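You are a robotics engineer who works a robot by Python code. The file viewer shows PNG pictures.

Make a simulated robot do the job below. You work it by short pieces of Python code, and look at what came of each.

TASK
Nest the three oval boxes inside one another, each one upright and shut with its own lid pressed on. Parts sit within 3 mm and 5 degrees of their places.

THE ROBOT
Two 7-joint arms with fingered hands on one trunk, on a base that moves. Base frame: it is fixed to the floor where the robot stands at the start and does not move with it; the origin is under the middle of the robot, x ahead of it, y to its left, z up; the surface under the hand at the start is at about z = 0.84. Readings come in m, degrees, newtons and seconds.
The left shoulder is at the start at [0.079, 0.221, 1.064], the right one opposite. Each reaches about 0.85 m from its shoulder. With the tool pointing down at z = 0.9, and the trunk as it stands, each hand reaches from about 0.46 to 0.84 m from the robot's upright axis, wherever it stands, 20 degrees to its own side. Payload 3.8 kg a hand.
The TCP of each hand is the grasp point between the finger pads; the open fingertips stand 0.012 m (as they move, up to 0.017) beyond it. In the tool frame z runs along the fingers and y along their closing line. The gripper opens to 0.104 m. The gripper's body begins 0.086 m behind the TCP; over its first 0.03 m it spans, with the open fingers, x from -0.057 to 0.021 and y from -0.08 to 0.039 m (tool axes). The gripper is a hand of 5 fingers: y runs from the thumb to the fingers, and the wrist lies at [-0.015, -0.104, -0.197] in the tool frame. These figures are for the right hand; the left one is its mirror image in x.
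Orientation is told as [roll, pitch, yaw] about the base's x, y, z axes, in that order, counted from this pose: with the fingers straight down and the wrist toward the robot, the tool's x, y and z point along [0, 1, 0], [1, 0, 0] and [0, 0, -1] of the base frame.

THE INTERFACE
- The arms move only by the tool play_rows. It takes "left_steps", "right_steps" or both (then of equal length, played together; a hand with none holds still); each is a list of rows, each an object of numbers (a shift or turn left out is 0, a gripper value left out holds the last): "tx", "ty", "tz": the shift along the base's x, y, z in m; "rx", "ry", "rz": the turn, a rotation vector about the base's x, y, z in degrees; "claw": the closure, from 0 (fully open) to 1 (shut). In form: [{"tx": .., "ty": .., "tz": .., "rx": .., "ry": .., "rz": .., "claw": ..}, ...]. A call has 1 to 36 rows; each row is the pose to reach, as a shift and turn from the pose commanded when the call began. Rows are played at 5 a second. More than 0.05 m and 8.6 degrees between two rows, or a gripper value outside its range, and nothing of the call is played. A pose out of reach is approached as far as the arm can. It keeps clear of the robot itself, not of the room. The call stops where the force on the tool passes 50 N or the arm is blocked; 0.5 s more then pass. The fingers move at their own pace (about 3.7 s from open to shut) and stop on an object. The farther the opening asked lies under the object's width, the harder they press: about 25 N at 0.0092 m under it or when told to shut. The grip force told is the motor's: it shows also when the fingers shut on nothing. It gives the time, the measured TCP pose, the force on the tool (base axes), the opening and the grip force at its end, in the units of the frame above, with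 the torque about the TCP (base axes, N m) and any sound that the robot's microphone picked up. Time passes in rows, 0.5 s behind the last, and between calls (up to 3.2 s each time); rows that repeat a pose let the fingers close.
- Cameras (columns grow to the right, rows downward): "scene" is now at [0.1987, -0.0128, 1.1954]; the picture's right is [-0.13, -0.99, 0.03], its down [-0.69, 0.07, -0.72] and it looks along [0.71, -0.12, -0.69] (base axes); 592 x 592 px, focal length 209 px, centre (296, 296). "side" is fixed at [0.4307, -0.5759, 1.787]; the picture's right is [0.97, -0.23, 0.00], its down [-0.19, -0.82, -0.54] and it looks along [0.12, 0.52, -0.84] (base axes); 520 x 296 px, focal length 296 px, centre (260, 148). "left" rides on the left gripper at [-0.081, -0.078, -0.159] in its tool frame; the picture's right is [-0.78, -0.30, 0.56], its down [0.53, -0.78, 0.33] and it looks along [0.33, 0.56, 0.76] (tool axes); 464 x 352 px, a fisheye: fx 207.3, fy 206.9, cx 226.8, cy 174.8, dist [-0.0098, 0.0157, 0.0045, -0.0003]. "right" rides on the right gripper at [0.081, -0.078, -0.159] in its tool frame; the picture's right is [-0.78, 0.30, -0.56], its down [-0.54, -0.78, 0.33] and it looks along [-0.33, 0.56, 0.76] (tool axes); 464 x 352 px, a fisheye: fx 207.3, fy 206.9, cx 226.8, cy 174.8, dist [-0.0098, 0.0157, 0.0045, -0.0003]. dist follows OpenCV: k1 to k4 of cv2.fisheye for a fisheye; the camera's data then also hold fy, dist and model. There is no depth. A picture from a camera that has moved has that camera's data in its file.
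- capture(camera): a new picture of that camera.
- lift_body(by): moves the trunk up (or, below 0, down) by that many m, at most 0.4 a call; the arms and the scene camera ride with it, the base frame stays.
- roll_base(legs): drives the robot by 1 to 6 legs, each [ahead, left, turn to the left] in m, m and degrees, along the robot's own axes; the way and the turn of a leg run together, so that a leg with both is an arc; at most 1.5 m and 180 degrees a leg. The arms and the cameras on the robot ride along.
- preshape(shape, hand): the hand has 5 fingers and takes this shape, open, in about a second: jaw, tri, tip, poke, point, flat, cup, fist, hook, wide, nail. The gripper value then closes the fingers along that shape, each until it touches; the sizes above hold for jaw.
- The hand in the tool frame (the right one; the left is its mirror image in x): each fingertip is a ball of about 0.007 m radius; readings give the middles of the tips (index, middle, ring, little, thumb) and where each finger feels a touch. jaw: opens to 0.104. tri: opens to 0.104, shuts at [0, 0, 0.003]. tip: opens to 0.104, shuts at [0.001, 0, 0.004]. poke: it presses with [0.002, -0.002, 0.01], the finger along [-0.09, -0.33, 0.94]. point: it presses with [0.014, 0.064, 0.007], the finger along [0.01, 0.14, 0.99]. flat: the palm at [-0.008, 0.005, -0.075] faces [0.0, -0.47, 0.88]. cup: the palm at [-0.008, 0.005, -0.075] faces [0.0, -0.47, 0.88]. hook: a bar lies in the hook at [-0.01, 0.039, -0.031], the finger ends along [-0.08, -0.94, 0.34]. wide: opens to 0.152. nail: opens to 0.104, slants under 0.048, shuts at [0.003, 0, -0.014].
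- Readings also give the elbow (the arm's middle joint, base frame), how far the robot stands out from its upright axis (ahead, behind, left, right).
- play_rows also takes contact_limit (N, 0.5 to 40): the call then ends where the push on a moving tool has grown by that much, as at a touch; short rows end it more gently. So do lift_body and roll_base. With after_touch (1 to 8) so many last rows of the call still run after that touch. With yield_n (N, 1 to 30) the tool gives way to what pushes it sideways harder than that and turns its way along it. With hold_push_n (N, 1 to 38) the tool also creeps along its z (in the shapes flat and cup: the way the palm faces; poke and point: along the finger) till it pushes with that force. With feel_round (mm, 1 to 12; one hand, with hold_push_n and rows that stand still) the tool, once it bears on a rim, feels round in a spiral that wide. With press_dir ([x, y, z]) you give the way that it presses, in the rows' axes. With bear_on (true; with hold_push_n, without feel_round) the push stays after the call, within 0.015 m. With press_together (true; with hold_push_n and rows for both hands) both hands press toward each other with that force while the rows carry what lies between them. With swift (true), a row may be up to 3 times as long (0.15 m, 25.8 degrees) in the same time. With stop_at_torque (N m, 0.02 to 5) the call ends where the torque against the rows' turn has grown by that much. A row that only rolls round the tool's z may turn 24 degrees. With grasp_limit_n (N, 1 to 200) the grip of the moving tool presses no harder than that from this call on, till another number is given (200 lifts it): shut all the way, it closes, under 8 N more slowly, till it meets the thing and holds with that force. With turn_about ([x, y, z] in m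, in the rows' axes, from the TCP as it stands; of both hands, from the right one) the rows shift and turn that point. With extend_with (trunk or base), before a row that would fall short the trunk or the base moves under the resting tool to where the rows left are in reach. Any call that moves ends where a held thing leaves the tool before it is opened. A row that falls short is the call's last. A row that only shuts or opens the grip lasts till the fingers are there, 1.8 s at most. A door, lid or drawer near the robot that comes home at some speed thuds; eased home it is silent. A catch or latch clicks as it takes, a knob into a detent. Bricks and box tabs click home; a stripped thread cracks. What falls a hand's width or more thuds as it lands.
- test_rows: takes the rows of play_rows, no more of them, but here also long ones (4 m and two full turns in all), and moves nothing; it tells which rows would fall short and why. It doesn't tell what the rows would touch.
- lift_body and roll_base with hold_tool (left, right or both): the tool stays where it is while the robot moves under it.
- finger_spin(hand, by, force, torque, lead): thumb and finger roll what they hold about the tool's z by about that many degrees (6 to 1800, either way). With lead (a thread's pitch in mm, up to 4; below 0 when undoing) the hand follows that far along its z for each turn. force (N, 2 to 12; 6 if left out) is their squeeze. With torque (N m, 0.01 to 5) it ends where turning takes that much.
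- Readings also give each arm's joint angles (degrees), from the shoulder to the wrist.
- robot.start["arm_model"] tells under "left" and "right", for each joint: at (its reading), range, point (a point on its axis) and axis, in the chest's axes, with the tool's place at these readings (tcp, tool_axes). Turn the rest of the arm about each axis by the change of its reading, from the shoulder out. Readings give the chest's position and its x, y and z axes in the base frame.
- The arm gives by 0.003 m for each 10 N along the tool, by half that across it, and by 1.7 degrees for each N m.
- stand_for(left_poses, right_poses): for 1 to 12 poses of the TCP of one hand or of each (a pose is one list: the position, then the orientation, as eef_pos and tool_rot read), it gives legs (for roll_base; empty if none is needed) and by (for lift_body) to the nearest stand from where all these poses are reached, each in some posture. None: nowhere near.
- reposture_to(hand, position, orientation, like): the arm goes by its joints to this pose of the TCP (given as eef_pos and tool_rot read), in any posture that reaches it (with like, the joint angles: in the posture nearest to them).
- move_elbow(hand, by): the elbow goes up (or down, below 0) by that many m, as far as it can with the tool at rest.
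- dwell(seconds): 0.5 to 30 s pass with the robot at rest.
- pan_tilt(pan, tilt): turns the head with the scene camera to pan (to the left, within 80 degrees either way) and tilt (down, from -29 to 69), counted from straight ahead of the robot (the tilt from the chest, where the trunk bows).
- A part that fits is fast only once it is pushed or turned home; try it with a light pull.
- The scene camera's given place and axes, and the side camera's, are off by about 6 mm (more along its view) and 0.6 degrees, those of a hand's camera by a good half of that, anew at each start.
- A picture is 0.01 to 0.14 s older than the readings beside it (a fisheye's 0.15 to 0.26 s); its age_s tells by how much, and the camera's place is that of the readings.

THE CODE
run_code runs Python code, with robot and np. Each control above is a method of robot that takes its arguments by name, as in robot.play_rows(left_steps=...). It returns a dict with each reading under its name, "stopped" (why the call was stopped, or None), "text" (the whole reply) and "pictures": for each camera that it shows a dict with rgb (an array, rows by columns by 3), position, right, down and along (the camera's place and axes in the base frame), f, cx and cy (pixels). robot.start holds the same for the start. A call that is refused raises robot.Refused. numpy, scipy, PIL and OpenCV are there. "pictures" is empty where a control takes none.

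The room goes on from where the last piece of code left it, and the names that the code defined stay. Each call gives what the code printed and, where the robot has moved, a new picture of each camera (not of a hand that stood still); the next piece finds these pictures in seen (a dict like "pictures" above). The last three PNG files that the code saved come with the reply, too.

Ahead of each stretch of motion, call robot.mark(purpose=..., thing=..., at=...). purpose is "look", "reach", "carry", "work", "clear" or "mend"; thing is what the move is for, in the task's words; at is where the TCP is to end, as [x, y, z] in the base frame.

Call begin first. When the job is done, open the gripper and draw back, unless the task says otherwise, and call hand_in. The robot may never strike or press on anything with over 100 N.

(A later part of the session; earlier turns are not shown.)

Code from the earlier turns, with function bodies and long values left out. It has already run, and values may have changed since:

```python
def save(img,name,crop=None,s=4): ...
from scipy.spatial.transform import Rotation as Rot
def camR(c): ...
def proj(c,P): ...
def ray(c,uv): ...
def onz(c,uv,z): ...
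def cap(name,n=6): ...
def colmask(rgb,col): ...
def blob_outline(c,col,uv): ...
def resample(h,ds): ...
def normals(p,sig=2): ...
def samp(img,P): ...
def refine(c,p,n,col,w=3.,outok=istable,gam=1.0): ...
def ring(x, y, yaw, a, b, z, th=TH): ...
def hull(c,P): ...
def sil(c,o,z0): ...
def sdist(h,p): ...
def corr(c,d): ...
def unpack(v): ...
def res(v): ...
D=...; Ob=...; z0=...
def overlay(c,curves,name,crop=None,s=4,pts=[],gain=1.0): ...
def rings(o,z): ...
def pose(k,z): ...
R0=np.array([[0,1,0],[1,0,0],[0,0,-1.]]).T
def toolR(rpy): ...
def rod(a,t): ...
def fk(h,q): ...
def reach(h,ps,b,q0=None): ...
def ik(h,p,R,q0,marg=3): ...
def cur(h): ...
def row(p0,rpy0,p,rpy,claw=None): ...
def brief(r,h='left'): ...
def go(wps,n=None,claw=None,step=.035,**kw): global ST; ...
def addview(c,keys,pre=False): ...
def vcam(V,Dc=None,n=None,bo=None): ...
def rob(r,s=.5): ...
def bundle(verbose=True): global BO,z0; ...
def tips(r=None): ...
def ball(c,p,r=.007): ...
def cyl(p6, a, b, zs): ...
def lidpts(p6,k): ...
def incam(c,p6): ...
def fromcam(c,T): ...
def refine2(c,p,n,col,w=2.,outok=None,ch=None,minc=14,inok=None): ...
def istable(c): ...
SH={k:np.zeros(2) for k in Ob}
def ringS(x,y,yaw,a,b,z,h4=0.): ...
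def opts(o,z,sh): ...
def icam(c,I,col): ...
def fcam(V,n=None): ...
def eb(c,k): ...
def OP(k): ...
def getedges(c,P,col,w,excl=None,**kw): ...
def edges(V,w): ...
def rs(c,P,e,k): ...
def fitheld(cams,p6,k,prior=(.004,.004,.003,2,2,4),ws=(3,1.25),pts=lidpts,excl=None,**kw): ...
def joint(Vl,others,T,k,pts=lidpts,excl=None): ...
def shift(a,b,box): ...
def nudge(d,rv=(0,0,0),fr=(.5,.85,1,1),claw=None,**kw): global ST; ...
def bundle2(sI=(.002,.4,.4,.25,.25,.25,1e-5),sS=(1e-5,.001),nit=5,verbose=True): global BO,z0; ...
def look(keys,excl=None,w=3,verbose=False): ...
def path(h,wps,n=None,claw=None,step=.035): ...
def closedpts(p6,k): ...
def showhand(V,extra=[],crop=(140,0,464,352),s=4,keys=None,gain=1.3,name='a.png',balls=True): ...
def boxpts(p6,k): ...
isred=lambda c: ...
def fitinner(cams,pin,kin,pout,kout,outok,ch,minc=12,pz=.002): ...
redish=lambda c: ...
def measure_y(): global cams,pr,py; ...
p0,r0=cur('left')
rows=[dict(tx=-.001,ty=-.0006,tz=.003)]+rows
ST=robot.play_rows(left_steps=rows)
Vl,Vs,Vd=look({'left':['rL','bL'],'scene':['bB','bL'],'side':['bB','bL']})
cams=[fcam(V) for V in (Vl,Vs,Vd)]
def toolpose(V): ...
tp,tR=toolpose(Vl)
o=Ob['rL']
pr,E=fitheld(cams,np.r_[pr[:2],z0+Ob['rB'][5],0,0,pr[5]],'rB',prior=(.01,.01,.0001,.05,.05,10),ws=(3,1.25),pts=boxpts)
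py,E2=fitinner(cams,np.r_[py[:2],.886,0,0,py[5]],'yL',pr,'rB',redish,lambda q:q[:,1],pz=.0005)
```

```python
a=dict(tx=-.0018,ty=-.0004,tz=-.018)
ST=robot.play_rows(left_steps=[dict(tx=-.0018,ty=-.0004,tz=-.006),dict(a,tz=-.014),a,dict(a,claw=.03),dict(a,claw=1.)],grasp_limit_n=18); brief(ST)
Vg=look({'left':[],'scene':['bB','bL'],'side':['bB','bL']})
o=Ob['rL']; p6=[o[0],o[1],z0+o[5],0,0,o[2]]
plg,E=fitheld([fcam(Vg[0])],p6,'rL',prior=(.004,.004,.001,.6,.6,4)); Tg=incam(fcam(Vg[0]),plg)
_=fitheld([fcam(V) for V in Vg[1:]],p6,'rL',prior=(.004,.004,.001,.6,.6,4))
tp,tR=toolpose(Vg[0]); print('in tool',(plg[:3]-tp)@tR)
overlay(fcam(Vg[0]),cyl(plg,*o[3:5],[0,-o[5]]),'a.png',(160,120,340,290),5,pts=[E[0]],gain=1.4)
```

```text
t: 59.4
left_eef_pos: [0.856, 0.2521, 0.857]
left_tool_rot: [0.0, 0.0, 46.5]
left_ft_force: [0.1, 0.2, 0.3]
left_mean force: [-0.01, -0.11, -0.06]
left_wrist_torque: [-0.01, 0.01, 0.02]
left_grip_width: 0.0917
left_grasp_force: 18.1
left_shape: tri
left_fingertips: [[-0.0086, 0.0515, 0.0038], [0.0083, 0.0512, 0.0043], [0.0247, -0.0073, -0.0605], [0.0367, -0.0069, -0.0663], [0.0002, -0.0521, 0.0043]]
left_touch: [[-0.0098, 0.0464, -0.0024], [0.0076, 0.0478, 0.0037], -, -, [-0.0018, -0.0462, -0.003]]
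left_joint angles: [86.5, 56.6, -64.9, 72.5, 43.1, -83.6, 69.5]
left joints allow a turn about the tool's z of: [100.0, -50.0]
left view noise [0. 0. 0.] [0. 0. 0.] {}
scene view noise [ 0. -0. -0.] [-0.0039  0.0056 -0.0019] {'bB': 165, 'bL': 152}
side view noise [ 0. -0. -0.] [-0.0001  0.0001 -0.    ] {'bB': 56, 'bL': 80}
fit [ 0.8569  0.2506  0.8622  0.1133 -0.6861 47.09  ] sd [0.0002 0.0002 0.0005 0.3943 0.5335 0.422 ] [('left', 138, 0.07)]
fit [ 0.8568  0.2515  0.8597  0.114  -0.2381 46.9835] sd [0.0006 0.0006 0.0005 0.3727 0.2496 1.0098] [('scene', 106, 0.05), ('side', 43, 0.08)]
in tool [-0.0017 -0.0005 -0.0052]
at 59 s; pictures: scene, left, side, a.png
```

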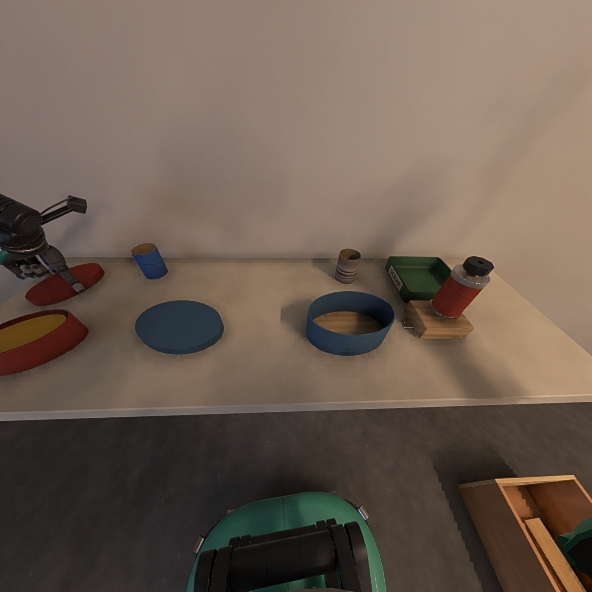

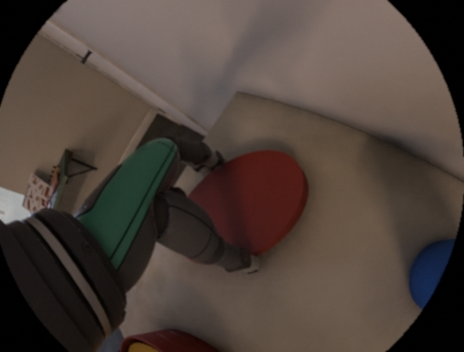

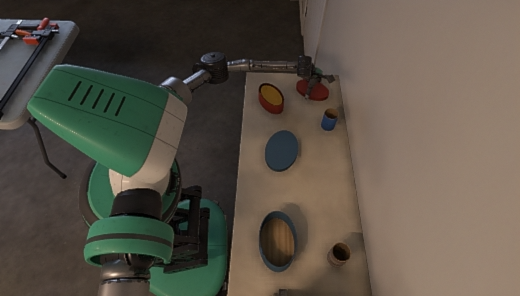

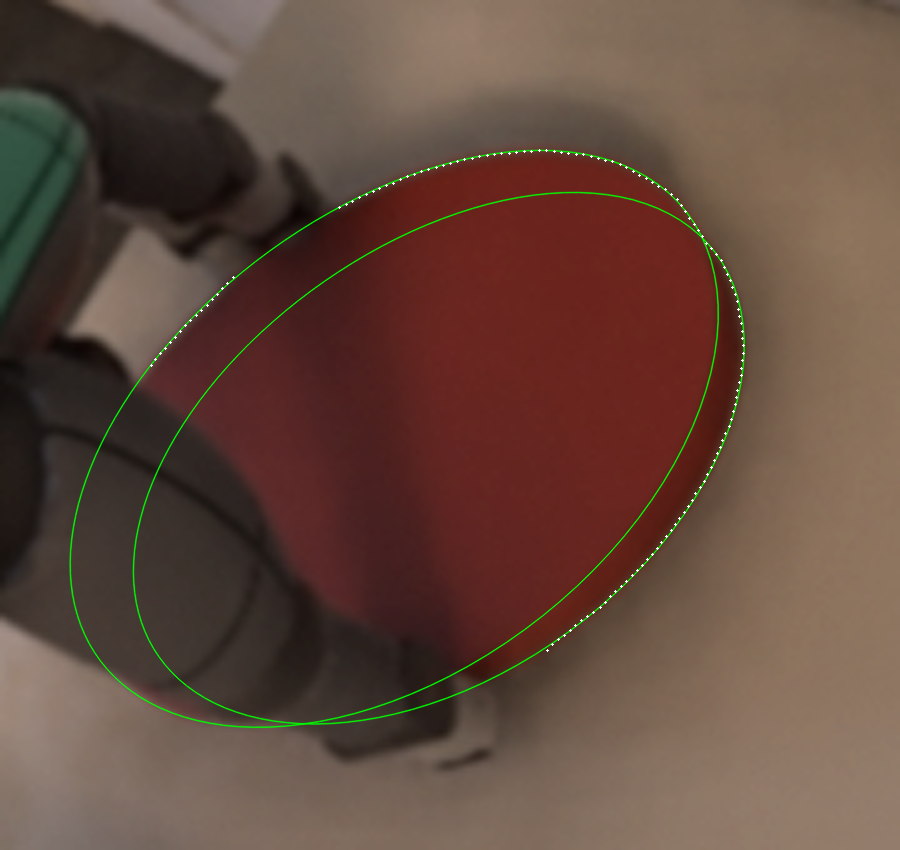

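```python
Vg[0]['keys']=['rL']; edges(Vg[0],3); Vg[0]['vs']=1.3
Ob['rB2']=np.r_[pr[:2],pr[5],Ob['rB'][3:]]; SH['rB2']=SH['rB'].copy()
for V in Vg[1:]: V['keys'].append('rB2'); edges(V,1.5)
robot.mark(purpose='carry',thing='lid of the middle red box',at=[.667,.23,.891])
p,r=cur('left')
go([[p[0]-.003,p[1],.885,0,0,r[2]-1],[.805,.257,.922,0,0,28],[.768,.26,.926,0,0,19]],step=.03)
pl=fromcam(corr(cap('left',1),D['left']),Tg)
Vl,Vs,Vd=look({'left':['rB2','bL'],'scene':['bB','bL','rB2'],'side':['bB','bL','rB2']},excl=lidpts(pl,'rL'),verbose=True); cams=[fcam(V) for V in (Vl,Vs,Vd)]
b=Ob['rB2']; pr=np.r_[b[:2],z0+b[5],0,0,b[2]]
py,E2=fitinner(cams,np.r_[pr[:2],.886,0,0,pr[5]],'yL',pr,'rB',redish,lambda q:q[:,1],pz=.0005)
showhand(Vl,cyl(py,*Ob['yL'][3:5],[0]),crop=(160,130,380,352),s=5,balls=False)
```

```text
t: 61.6
left_eef_pos: [0.7688, 0.2583, 0.9271]
left_tool_rot: [-0.2, 0.0, 18.9]
left_ft_force: [-0.6, -0.2, 0.7]
left_wrist_torque: [0.0, 0.02, 0.0]
left_grip_width: 0.0917
left_grasp_force: 17.9
left_shape: tri
left_fingertips: [[-0.0086, 0.0515, 0.0038], [0.0083, 0.0512, 0.0043], [0.0251, -0.0053, -0.065], [0.0376, -0.005, -0.0712], [0.0002, -0.0521, 0.0043]]
left_touch: [[-0.0095, 0.0467, -0.0017], [0.0087, 0.0469, 0.0042], -, -, [-0.0016, -0.0462, -0.0027]]
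left_joint angles: [83.2, 80.6, -57.3, 99.1, 62.1, -76.7, 46.7]
left joints allow a turn about the tool's z of: [120.0, -120.0]
cost 710.1467030349482 prior 76.59200728979638 z 0.8395929840558557
bB [  0.5406  -0.3445 -11.4559   0.0838   0.0563   0.0642] [-0.0007 -1.0784]
bL [  0.6452  -0.0168 -29.5096   0.0886   0.0604   0.019 ] [-0.     -0.0589]
yB [  0.7284  -0.2666 -46.0403   0.0565   0.0292   0.0368] [ 0.0001 -1.1259]
yL [  0.8015  -0.0519 -24.7929   0.0614   0.0345   0.0192] [-0.0001  0.1036]
rB [ 0.6603  0.2299 16.8181  0.0706  0.0428  0.0515] [ 0.0003 -0.3069]
rL [ 0.8568  0.2517 46.708   0.0742  0.0468  0.0199] [0.0004 0.0977]
rB2 [ 0.6668  0.2307 17.9863  0.0708  0.0435  0.0507] [-0.0004 -0.1667]
scene [-0.0015 -0.0025 -0.0072] [-0.4974 -0.1305  0.0005] [-0.0001 -0.1834 -0.3569 -0.1972 -0.0276  0.0288  0.    ]
side [-0.0003  0.0008 -0.003 ] [0.2676 0.1394 0.0238] [-0.0002 -0.1163  0.0137 -0.1656 -0.1225 -0.0451  0.    ]
left [ 0.     -0.0005  0.0022] [-0.5977  0.0817  0.0271] [ 0.0011 -0.088  -0.2597 -0.366  -0.2176 -0.0089 -0.    ]
right [ 0.0028  0.0014 -0.0005] [-0.211  -0.1671 -0.0546] [-0.0022  0.0004 -0.076  -0.2098  0.0006  0.0845  0.    ]
2 [-0.0001  0.0001 -0.0003] [-0.1006  0.1296 -0.0364]
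5 [ 0.003  -0.0041 -0.0023] [-0.277   0.0632  0.2426]
9 [-0.0022  0.0001  0.0023] [ 0.0178 -0.2668 -0.3113]
10 [ 0.0004  0.0003 -0.0008] [-0.1141 -0.1463  0.1124]
11 [-0.0001 -0.0002 -0.0004] [-0.0189 -0.0468  0.0502]
14 [0.0007 0.0008 0.001 ] [-0.4161 -0.4038  0.3102]
17 [-0.0004  0.0004  0.0004] [-0.0784  0.002   0.0273]
20 [0.0001 0.0006 0.0001] [0.0189 0.0568 0.0099]
23 [-0.0005 -0.0007  0.0007] [-0.0167  0.1079 -0.1191]
24 [ 0.0003  0.0001 -0.0003] [0.0235 0.0404 0.0425]
27 [-0.0005 -0.0003  0.0015] [ 0.0177 -0.1713  0.0383]
30 [-0.0002  0.0011 -0.0019] [-0.1374  0.0743  0.0302]
33 [ 0.0009 -0.0005  0.0002] [ 0.2076  0.047  -0.1497]
left view noise [ 0.0009 -0.0005  0.0002] [ 0.2076  0.047  -0.1497] {'rB2': 129, 'bL': 0}
scene view noise [ 0. -0. -0.] [-0.0052  0.0032 -0.0044] {'bB': 164, 'bL': 152, 'rB2': 129}
side view noise [-0. -0. -0.] [-0.0001 -0.     -0.    ] {'bB': 56, 'bL': 80, 'rB2': 31}
inner [ 0.6671  0.2307  0.8862 -0.0602 -0.0125 17.9685] bias -0.39 sd [0.0001 0.0001 0.0002 0.1191] [('left', 231, 0.05), ('scene', 51, 0.09)]
  offset (short,long,z) mm [ 0.3661 -0.0305 -4.04  ] yaw -0.017779961256540133
at 62 s; pictures: scene, left, side, a.png
```

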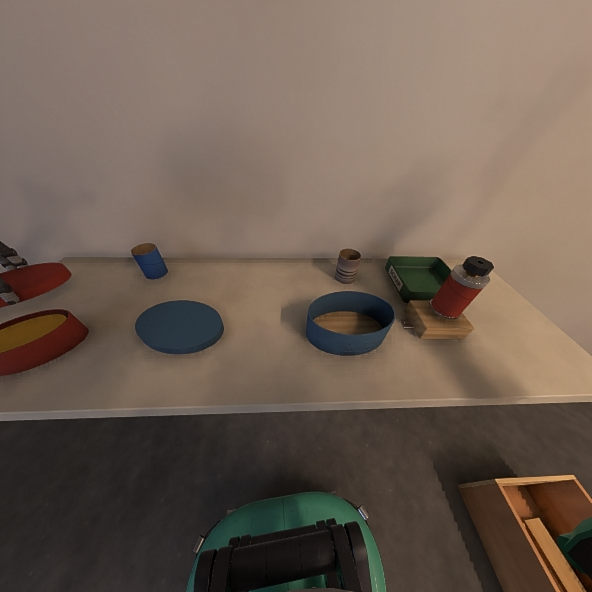

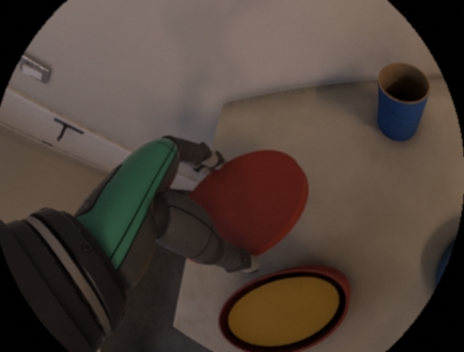

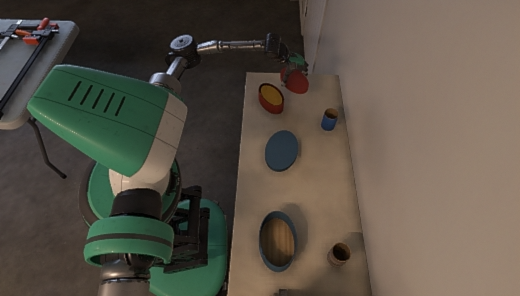

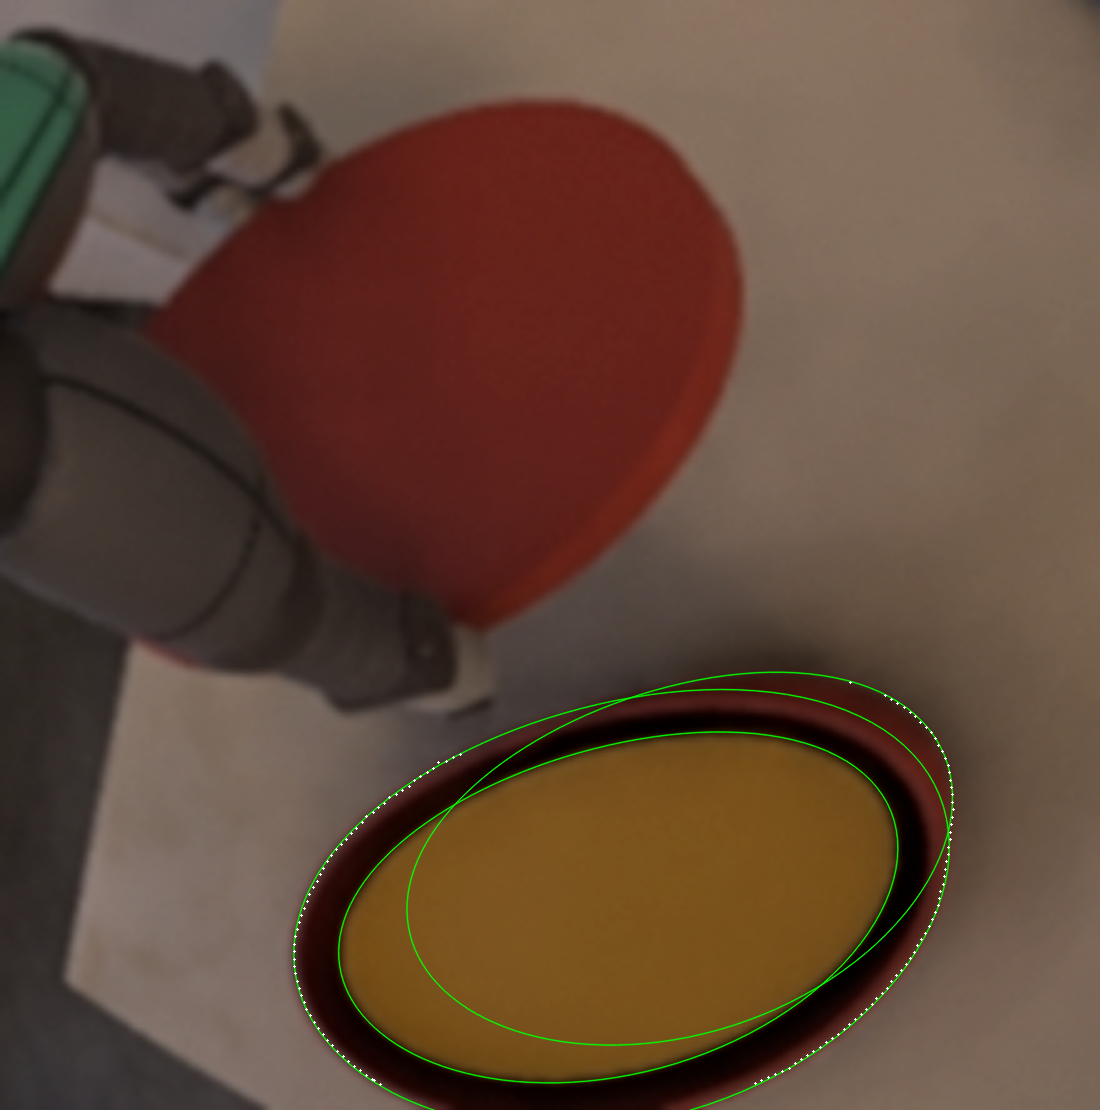

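```python
o=Ob['rL']; plg,E=fitheld([fcam(Vg[0])],[o[0],o[1],z0+o[5],0,0,o[2]],'rL',prior=(.004,.004,.0005,.4,.4,4)); Tg=incam(fcam(Vg[0]),plg)
pl=fromcam(cams[0],Tg); print('pred',pl)
pl,E=fitheld(cams,pl,'rL',prior=(.002,.002,.001,.6,.6,2),ws=(2,1.25)); Tg2=incam(cams[0],pl)
def tool_for(pl,target):
    # tool pose (readings' terms) that brings the held part from pl to target
    p,r=cur('left'); dR=Rot.from_euler('xyz',target[3:],degrees=True)*Rot.from_euler('xyz',pl[3:],degrees=True).inv()
    return np.r_[np.array(target[:3])+dR.apply(p-pl[:3]),(dR*Rot.from_euler('xyz',r,degrees=True)).as_euler('xyz',degrees=True)]
tg=tool_for(pl,[b[0],b[1],z0+.0515+.02+.0035,0,0,b[2]]); print(tg)
go([[tg[0]+.02,tg[1]+.006,tg[2]+.009,*tg[3:]],tg],step=.025)
pl=fromcam(corr(cap('left',1),D['left']),Tg2)
Vl,Vs,Vd=look({'left':['rB2','bL'],'scene':['bB','bL','rB2'],'side':['bB','bL','rB2']},excl=lidpts(pl,'rL'))
print('hand',fromcam(fcam(Vl),Tg),fromcam(fcam(Vl),Tg2))
pl2,E=fitheld([fcam(Vs),fcam(Vd)],pl,'rL',prior=(.003,.003,.0015,.5,.5,.7),ws=(2.5,1.25),excl=OP('rB2'))
pj=joint(Vl,[Vs,Vd],Tg2,'rL',excl=OP('rB2')); print('box',Ob['rB2'])
showhand(Vl,cyl(pj,*Ob['rL'][3:5],[0,-.02]),crop=(160,120,340,290),s=5,balls=False)
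```

```text
fit [ 0.8566  0.2516  0.8597  0.1206 -0.1146 47.038 ] sd [0.0002 0.0002 0.0003 0.3151 0.3502 0.3648] [('left', 140, 0.07)]
pred [ 0.7718  0.2563  0.9312 -0.2857 -0.4306 19.4341]
fit [ 0.7719  0.2564  0.9299 -0.6186 -1.419  19.8264] sd [0.0002 0.0001 0.0002 0.2886 0.2183 0.2818] [('left', 148, 0.05), ('scene', 78, 0.45), ('side', 35, 0.5)]
[ 0.6637  0.2327  0.9119  0.3957  1.4288 17.0749]
t: 63.8
left_eef_pos: [0.6641, 0.2345, 0.9122]
left_tool_rot: [0.6, 1.4, 17.1]
left_ft_force: [-0.3, -0.5, -0.8]
left_wrist_torque: [0.01, -0.04, 0.0]
left_grip_width: 0.0916
left_grasp_force: 18.4
left_shape: tri
left_fingertips: [[-0.0086, 0.0515, 0.0038], [0.0083, 0.0512, 0.0043], [0.0251, -0.0053, -0.065], [0.0376, -0.005, -0.0712], [-0.0002, -0.0527, 0.0031]]
left_touch: [[-0.0091, 0.0475, -0.0019], [0.0083, 0.046, 0.004], -, -, [-0.0005, -0.0472, -0.0025]]
left_joint angles: [83.6, 99.4, -62.6, 124.0, 67.5, -73.5, 55.9]
left joints allow a turn about the tool's z of: [150.0, -50.0]
left view noise [0.0001 0.0001 0.    ] [-0.0152 -0.0535 -0.0017] {'rB2': 70, 'bL': 69}
scene view noise [ 0.  0. -0.] [-0.0023  0.0049 -0.0045] {'bB': 165, 'bL': 152, 'rB2': 82}
side view noise [ 0. -0. -0.] [-0.0001 -0.     -0.    ] {'bB': 55, 'bL': 80, 'rB2': 28}
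hand [ 0.6641  0.2325  0.9158  0.7325  1.0847 17.6302] [ 0.6642  0.2326  0.9145  0.4098  0.0894 18.0049]
fit [ 0.6631  0.2325  0.9138  0.3376  0.1832 17.9862] sd [0.0009 0.0009 0.0008 0.4422 0.4803 0.671 ] [('scene', 31, 0.07), ('side', 12, 0.07)]
joint [ 0.6642  0.2328  0.9134  0.29    0.0956 18.0585] n [0.     0.0003 0.001 ] [-0.0113  0.0269 -0.1057] [('scene', 32, 0.3), ('side', 13, 0.32)] {'rB2': 0.09, 'bL': 0.08}
box [ 0.6667  0.2307 17.9918  0.0709  0.0435  0.0507]
at 64 s; pictures: scene, left, side, a.png
```

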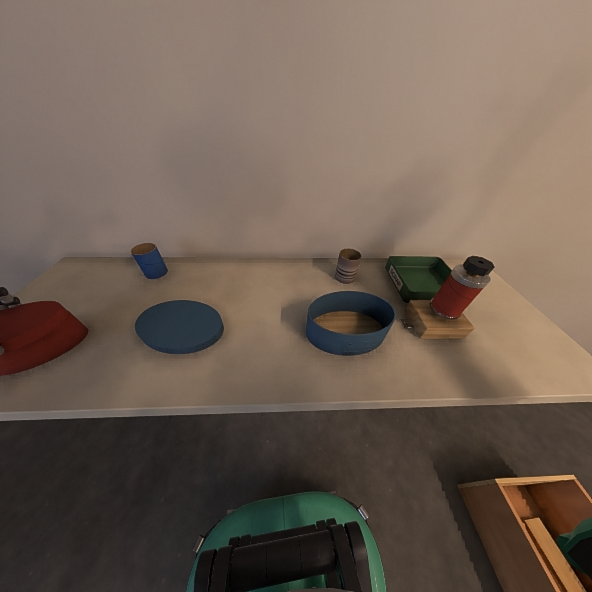

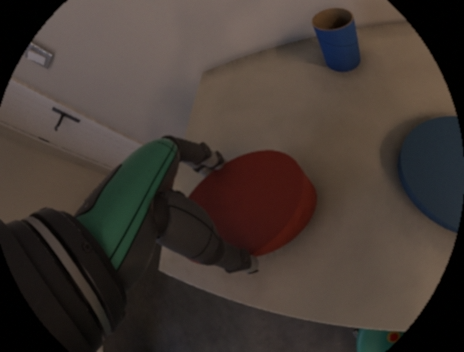

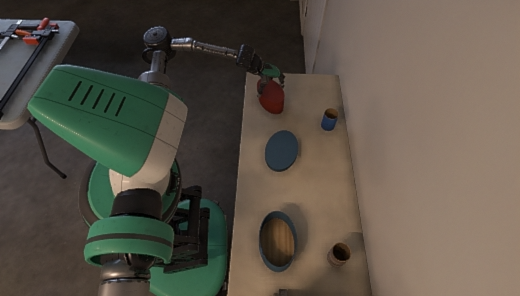

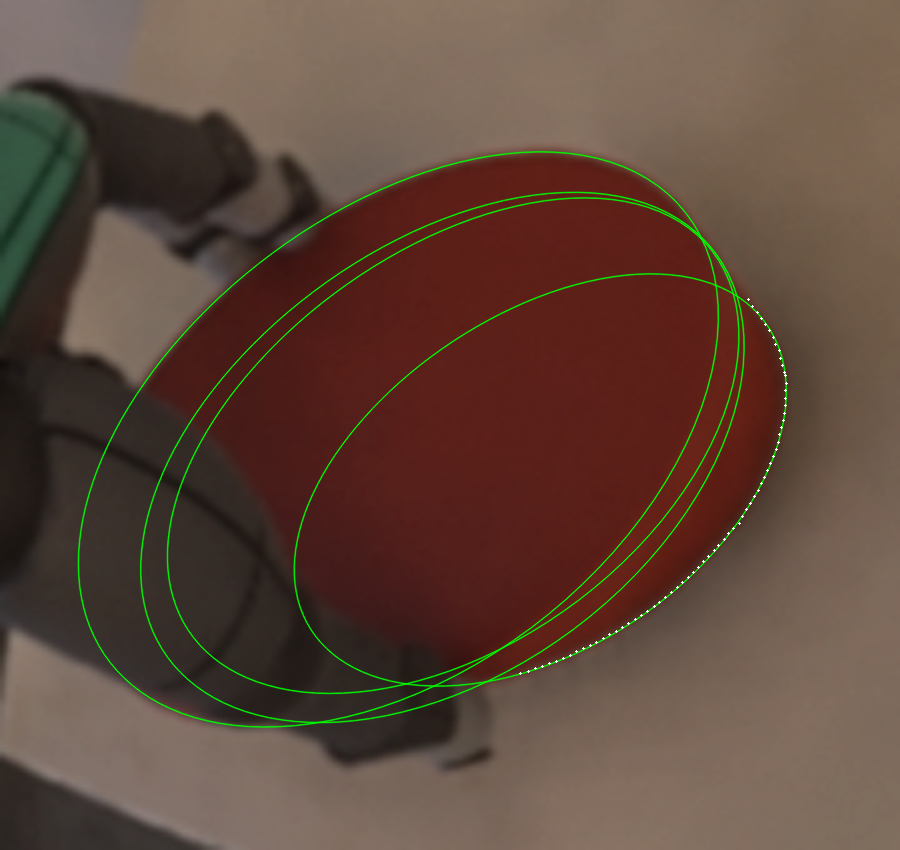

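```python
robot.mark(purpose='work',thing='lid of the middle red box',at=[.667,.232,.891])
nudge([.0027,-.0019,0],[-.3,-.7,0],fr=(.6,1,1))
pl=fromcam(corr(cap('left',1),D['left']),Tg2)
Vl,Vs,Vd=look({'left':['rB2','bL'],'scene':['bB','bL','rB2'],'side':['bB','bL','rB2']},excl=lidpts(pl,'rL'))
print('hand',fromcam(fcam(Vl),Tg),fromcam(fcam(Vl),Tg2))
pl2,E=fitheld([fcam(Vs),fcam(Vd)],pl,'rL',prior=(.003,.003,.0015,.5,.5,.7),ws=(2.5,1.25),excl=OP('rB2'))
pj=joint(Vl,[Vs,Vd],Tg2,'rL',excl=OP('rB2')); print('box',Ob['rB2'])
d=Ob['rB2'][:2]-(.7*pj[:2]+.3*pl2[:2]); print(d)
if np.linalg.norm(d)<.0015:
    a=dict(tx=float(d[0]),ty=float(d[1]))
    rows=[dict(a,tz=-.0003)]+[dict(a,tz=-.0015*i) for i in range(1,17)]
    ST=robot.play_rows(left_steps=rows,contact_limit=6); brief(ST)
```

```text
t: 64.6
left_eef_pos: [0.6679, 0.2315, 0.911]
left_tool_rot: [0.2, 0.8, 17.1]
left_ft_force: [0.3, 0.0, 0.0]
left_wrist_torque: [0.04, 0.01, 0.02]
left_grip_width: 0.0916
left_grasp_force: 18.4
left_shape: tri
left_fingertips: [[-0.0086, 0.0515, 0.0038], [0.0083, 0.0512, 0.0043], [0.0251, -0.0053, -0.065], [0.0376, -0.005, -0.0712], [-0.0002, -0.0527, 0.0031]]
left_touch: [[-0.0088, 0.0467, -0.0018], [0.0081, 0.046, 0.0045], -, -, [-0.0023, -0.0466, -0.003]]
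left_joint angles: [83.5, 99.0, -62.6, 124.0, 66.9, -73.0, 56.5]
left joints allow a turn about the tool's z of: [150.0, -50.0]
left view noise [-0.0003  0.0004  0.    ] [-0.1237 -0.1099 -0.0001] {'rB2': 71, 'bL': 72}
scene view noise [ 0.  0. -0.] [-0.0009  0.0031 -0.005 ] {'bB': 165, 'bL': 152, 'rB2': 81}
side view noise [-0. -0. -0.] [-0.0001 -0.0001 -0.    ] {'bB': 52, 'bL': 80, 'rB2': 26}
hand [ 0.666   0.2304  0.9162  0.476   0.5486 17.5975] [ 0.6661  0.2305  0.9149  0.1498 -0.4449 17.9766]
fit [ 0.6662  0.2299  0.9146 -0.0253 -0.3869 17.9294] sd [0.0008 0.0008 0.0008 0.4439 0.4753 0.6656] [('scene', 36, 0.08), ('side', 13, 0.08)]
joint [ 0.6662  0.2305  0.9147  0.1627 -0.4204 17.9811] n [-0.0002  0.0003  0.0003] [-0.1492 -0.108   0.0116] [('scene', 35, 0.17), ('side', 14, 0.1)] {'rB2': 0.06, 'bL': 0.06}
box [ 0.6667  0.2306 18.0037  0.0709  0.0435  0.0507]
[0.0005 0.0003]
t: 68.6
left_eef_pos: [0.6677, 0.2326, 0.8932]
left_tool_rot: [0.2, 0.1, 17.0]
left_ft_force: [0.2, -1.0, 1.3]
left_wrist_torque: [0.03, -0.05, -0.01]
left_grip_width: 0.091
left_grasp_force: 18.3
left_shape: tri
left_fingertips: [[-0.0092, 0.0505, 0.0037], [0.0083, 0.0512, 0.0043], [0.0251, -0.0053, -0.065], [0.0376, -0.005, -0.0712], [-0.0002, -0.0527, 0.0031]]
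left_touch: [[-0.0089, 0.0465, -0.0014], [0.0083, 0.0461, 0.0035], -, -, [-0.0004, -0.0468, -0.003]]
left_joint angles: [81.5, 99.6, -64.3, 124.6, 64.3, -69.6, 58.4]
left joints allow a turn about the tool's z of: [210.0, -60.0]
stopped in row 17 (left hand): the force on the tool changed by as much as was asked; the commanded pose now lies on the row's line, as far along as the tool got
STOPPED stopped in row 17 (left hand): the force on the tool changed by as much as was asked; the commanded pose now lies on the row's line, as far along as the tool got
at 69 s; pictures: scene, left, side
```

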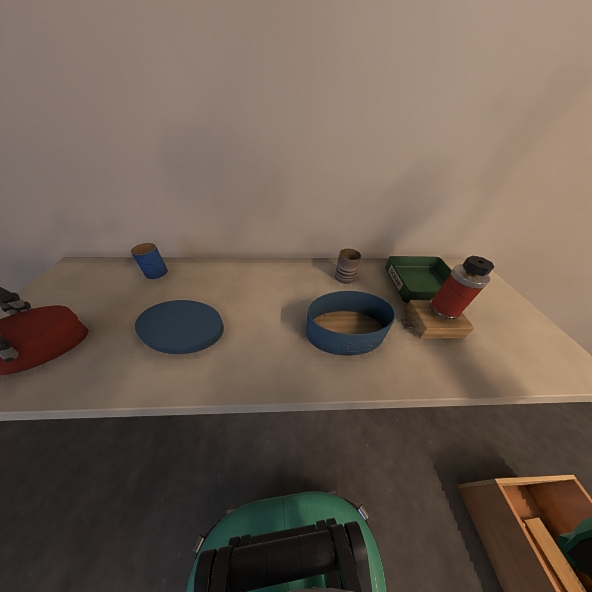

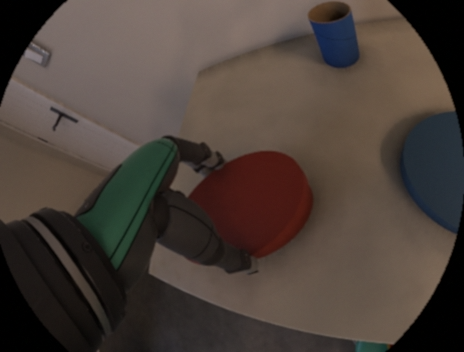

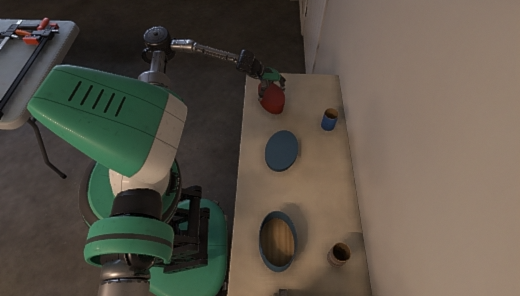

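```python
ST=robot.play_rows(left_steps=[dict(tz=0.)]*6,hold_push_n=18); brief(ST)
c=cap('scene',3); save(c['rgb'],'b.png',(0,280,110,390),7)
```

```text
t: 69.9
left_eef_pos: [0.6675, 0.2318, 0.8908]
left_tool_rot: [-0.1, 0.1, 17.1]
left_ft_force: [1.7, -2.1, 15.1]
left_mean force: [0.6, -0.23, 12.02]
left_wrist_torque: [0.03, 0.0, 0.02]
left_grip_width: 0.0896
left_grasp_force: 18.5
left_shape: tri
left_fingertips: [[-0.0086, 0.0512, 0.0053], [0.0088, 0.0496, 0.0038], [0.0251, -0.0053, -0.065], [0.0376, -0.005, -0.0712], [-0.0002, -0.0527, 0.0031]]
left_touch: [[-0.0096, 0.0465, -0.0017], [0.0091, 0.046, 0.0045], -, -, [-0.0011, -0.0461, -0.0043]]
left_joint angles: [80.9, 99.6, -64.5, 124.3, 64.1, -68.7, 58.6]
left joints allow a turn about the tool's z of: [210.0, -60.0]
heard: snap
at 70 s; pictures: scene, left, side, b.png
```

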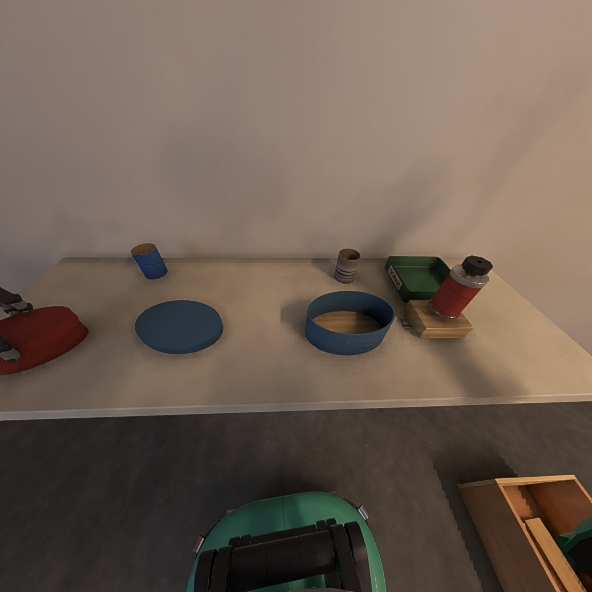

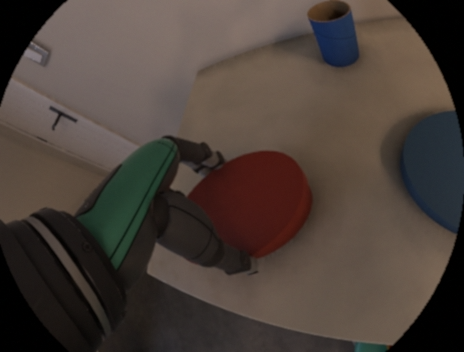

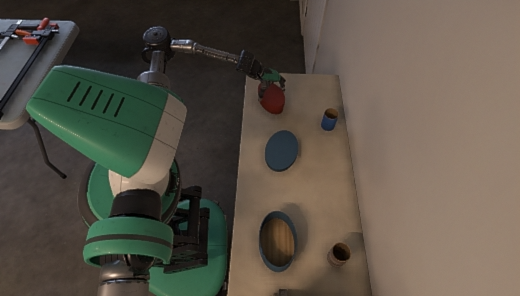

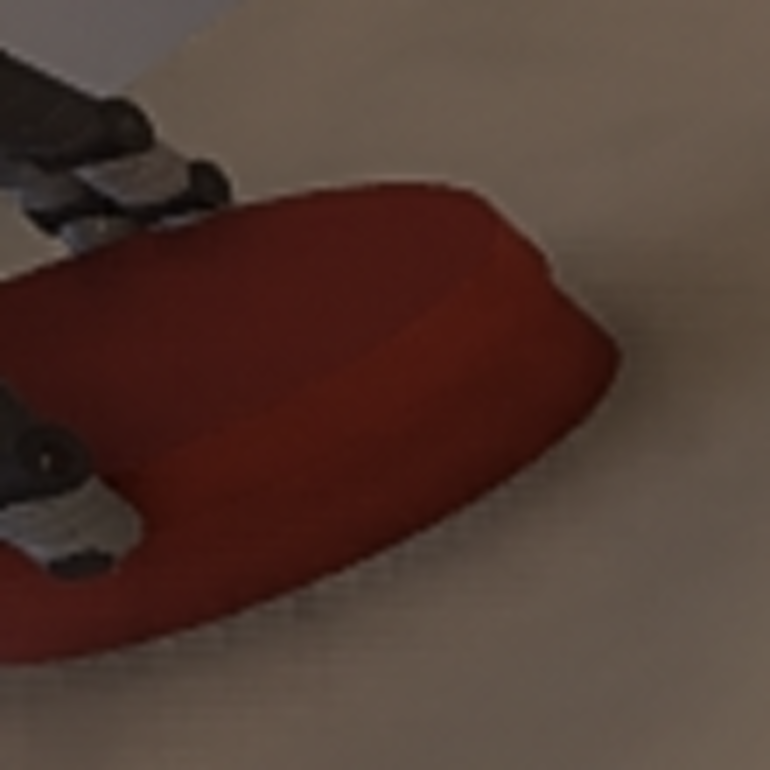

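```python
robot.mark(purpose='carry',thing='shut middle red box with the yellow one inside',at=[.541,-.343,.918])
nudge([0,0,.03],fr=(.12,.3,.55,.8,.97,1))
c=cap('scene',3); save(c['rgb'],'b.png',(0,280,110,390),7)
Vg=look({'left':['bL'],'scene':['bB','bL'],'side':['bB','bL']}); cams=[fcam(V) for V in Vg]
pl=fromcam(cams[0],Tg2); print(pl)
pl,E=fitheld(cams,pl,'rL',prior=(.002,.002,.001,.6,.6,2),ws=(2,1.25),pts=closedpts); Tc=incam(cams[0],pl)
b=Ob['bB']; tg=tool_for(pl,[b[0],b[1],z0+b[5]+.054+.012,0,0,b[2]]); print(tg)
p,r=cur('left')
wps=[[p[0]-.002,p[1]-.015,.935,*r],[.63,-.05,.975,.5*(r[0]+tg[3]),.5*(r[1]+tg[4]),0],[tg[0]+.008,tg[1]+.025,tg[2]+.012,*tg[3:]],tg]
print(robot.test_rows(left_steps=path('left',wps,step=.03))['text'].split('\n')[0])
```

```text
t: 71.4
left_eef_pos: [0.6682, 0.2335, 0.9109]
left_tool_rot: [0.0, 0.9, 17.0]
left_ft_force: [0.6, -0.3, -0.9]
left_wrist_torque: [0.0, 0.02, -0.01]
left_grip_width: 0.0907
left_grasp_force: 18.1
left_shape: tri
left_fingertips: [[-0.0086, 0.0512, 0.0053], [0.0088, 0.0496, 0.0038], [0.0251, -0.0053, -0.065], [0.0376, -0.005, -0.0712], [-0.001, -0.053, 0.0025]]
left_touch: [[-0.0084, 0.046, -0.0025], [0.0074, 0.047, 0.0028], -, -, [-0.0012, -0.0472, -0.0042]]
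left_joint angles: [82.3, 99.2, -61.5, 123.7, 67.3, -72.5, 56.3]
left joints allow a turn about the tool's z of: [150.0, -50.0]
left view noise [-0.0001  0.0001 -0.0005] [-0.0752 -0.0745  0.0876] {'bL': 68}
scene view noise [ 0.  0. -0.] [-0.0069 -0.0033 -0.0012] {'bB': 165, 'bL': 152}
side view noise [ 0. -0.  0.] [ 0.      0.0001 -0.    ] {'bB': 57, 'bL': 80}
[ 0.6675  0.2319  0.9142 -0.0867 -0.4199 17.887 ]
fit [ 0.6668  0.2312  0.916  -0.3917  1.0009 17.5187] sd [0.0003 0.0002 0.0002 0.2173 0.3561 0.2441] [('left', 158, 0.15), ('scene', 76, 0.39), ('side', 40, 0.27)]
[  0.5432  -0.3429   0.9647   0.4007  -0.0974 -11.9861]
every row is in reach
at 71 s; pictures: scene, left, side, b.png
```

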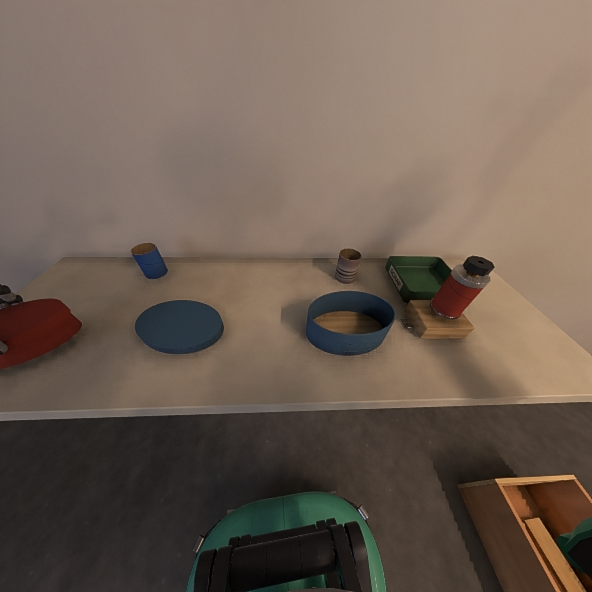

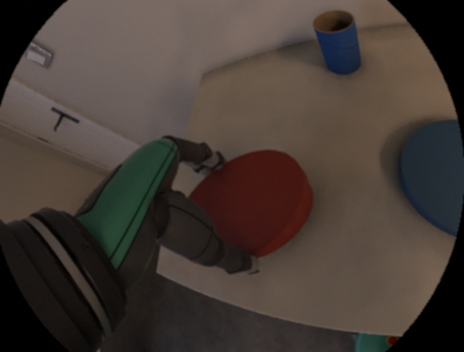

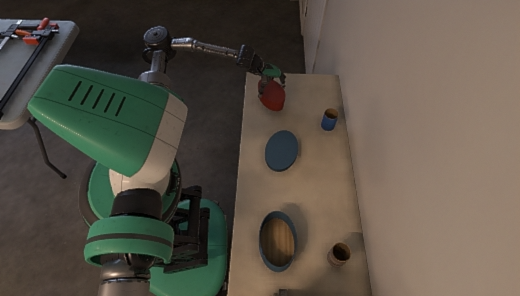

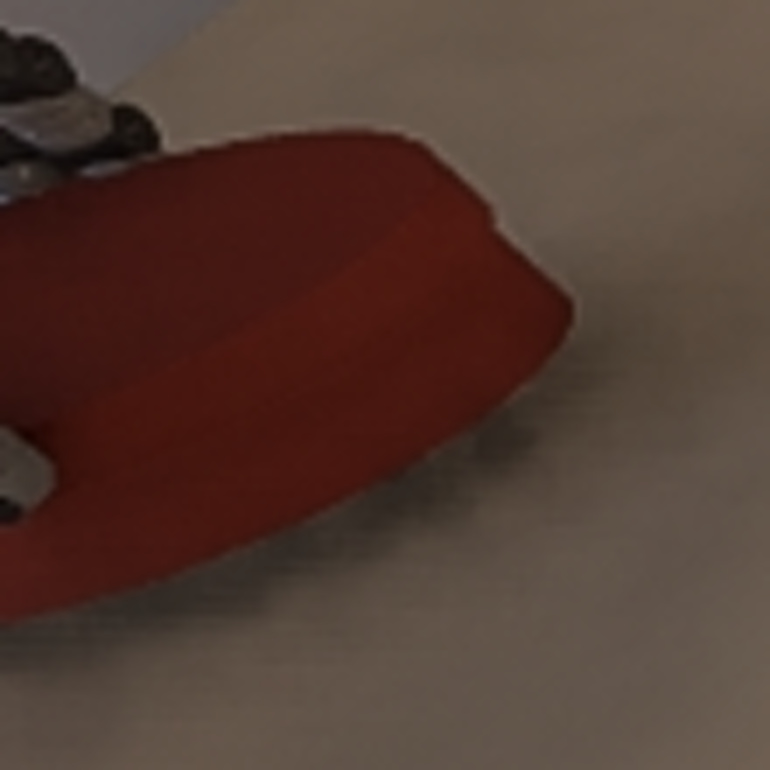

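```python
go(wps,step=.028)
pl=fromcam(corr(cap('left',1),D['left']),Tc)
Vl,Vs,Vd,Vr=look({'left':['bB'],'scene':['bB','bL'],'side':['bB','bL'],'right':['bB']},excl=closedpts(pl,'rL'))
pl=fromcam(fcam(Vl),Tc); print('hand',pl,'box',Ob['bB'])
showhand(Vl,cyl(pl,*Ob['rL'][3:5],[0]),crop=(160,120,350,300),s=5,balls=False)
```

```text
t: 76.9
left_eef_pos: [0.5421, -0.3443, 0.9638]
left_tool_rot: [0.3, -0.1, -12.0]
left_ft_force: [0.2, 0.7, -1.1]
left_wrist_torque: [-0.02, 0.01, -0.02]
left_grip_width: 0.089
left_grasp_force: 17.8
left_shape: tri
left_fingertips: [[-0.0079, 0.0497, 0.0039], [0.0088, 0.0496, 0.0038], [0.0251, -0.0053, -0.065], [0.0376, -0.005, -0.0712], [0.0002, -0.0533, 0.003]]
left_touch: [[-0.0079, 0.0457, -0.0003], [0.009, 0.0452, 0.003], -, -, [-0.0018, -0.0483, -0.0041]]
left_joint angles: [116.3, -1.1, -83.7, 96.2, 65.9, -97.8, 92.4]
left joints allow a turn about the tool's z of: [170.0, -60.0]
left view noise [-0.0004  0.0002 -0.0005] [-0.056   0.1806  0.0321] {'bB': 99}
scene view noise [-0.  0.  0.] [ 0.0002 -0.0037 -0.0055] {'bB': 97, 'bL': 152}
side view noise [-0. -0. -0.] [-0.     -0.0001  0.    ] {'bB': 28, 'bL': 80}
right view noise [ 0.0001 -0.0001  0.0001] [0.0452 0.0498 0.0386] {'bB': 68}
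hand [  0.5406  -0.3454   0.9681  -0.3049   0.2592 -11.3688] box [  0.5411  -0.3443 -11.3806   0.0839   0.0564   0.0642]
at 77 s; pictures: scene, left, side, a.png
```

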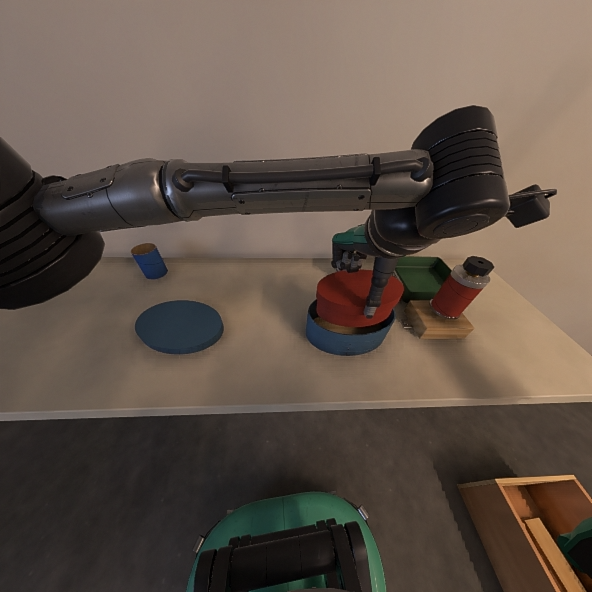

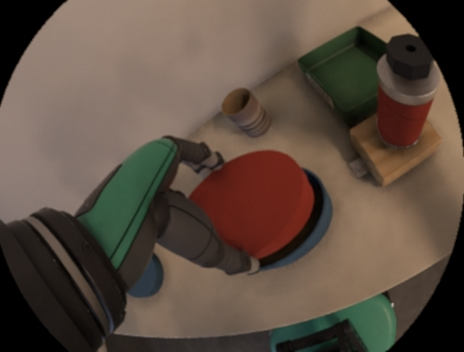

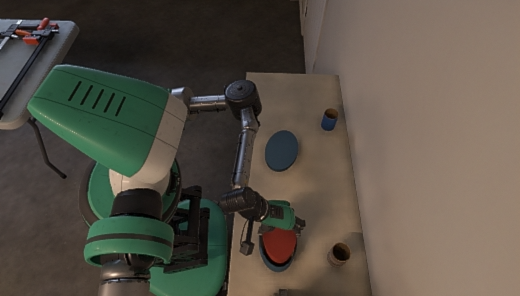

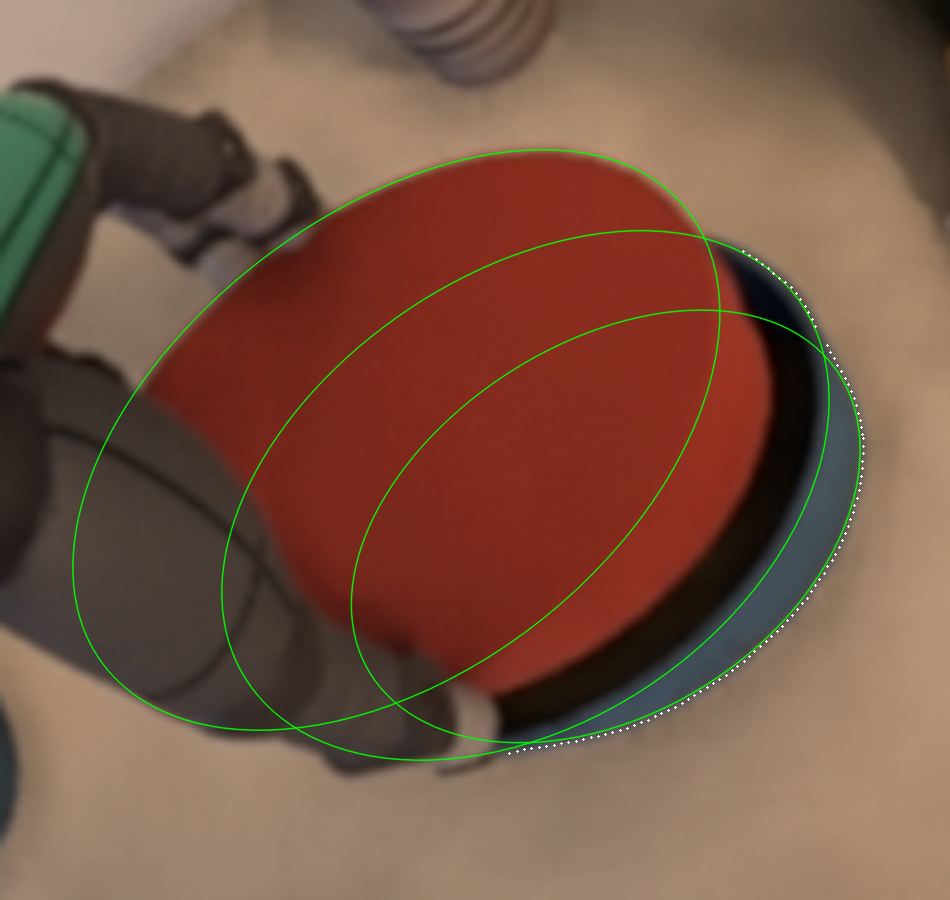

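```python
a=dict(tx=-.0002,ty=.0012)
ST=robot.play_rows(left_steps=[dict(a,tz=-z) for z in [.004,.009,.014,.019,.024,.029,.034,.039,.0425,.0445,.045,.045]],contact_limit=3); brief(ST)
pl=fromcam(corr(cap('left',1),D['left']),Tc)
Vl,Vs,Vd=look({'left':['bB'],'scene':['bB','bL'],'side':['bB','bL']},excl=closedpts(pl,'rL')[:120])
pl=fromcam(fcam(Vl),Tc); print('hand',pl,'box',Ob['bB']); print(toolpose(Vl)[0])
showhand(Vl,cyl(pl,*Ob['rL'][3:5],[0]),crop=(160,120,350,300),s=5,balls=False)
overlay(fcam(Vs),cyl(pl,*Ob['rL'][3:5],[0]),'b.png',(295,265,415,365),8,gain=1.3)
```

```text
t: 79.5
left_eef_pos: [0.5429, -0.3419, 0.9204]
left_tool_rot: [0.2, -0.2, -12.0]
left_ft_force: [0.8, -0.4, -2.0]
left_wrist_torque: [0.02, -0.01, 0.01]
left_grip_width: 0.089
left_grasp_force: 17.9
left_shape: tri
left_fingertips: [[-0.0079, 0.0497, 0.0039], [0.0088, 0.0496, 0.0038], [0.0251, -0.0053, -0.065], [0.0376, -0.005, -0.0712], [0.0002, -0.0533, 0.003]]
left_touch: [[-0.0079, 0.046, 0.0004], [0.0091, 0.0452, 0.0041], -, -, [-0.0012, -0.0479, -0.0044]]
left_joint angles: [113.2, -0.5, -88.2, 98.7, 62.6, -94.9, 95.7]
left joints allow a turn about the tool's z of: [170.0, -60.0]
left view noise [ 0.0003  0.     -0.0002] [ 0.0964  0.0886 -0.0059] {'bB': 113}
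scene view noise [ 0.  0. -0.] [-0.0024 -0.0053 -0.0015] {'bB': 95, 'bL': 153}
side view noise [0. 0. 0.] [ 0.0001 -0.      0.    ] {'bB': 21, 'bL': 80}
hand [  0.5406  -0.3443   0.9232  -0.4276   0.1565 -11.5843] box [  0.5409  -0.3444 -11.3726   0.084    0.0565   0.0641]
[ 0.5433 -0.3423  0.9201]
at 80 s; pictures: scene, left, side, a.png, b.png
```

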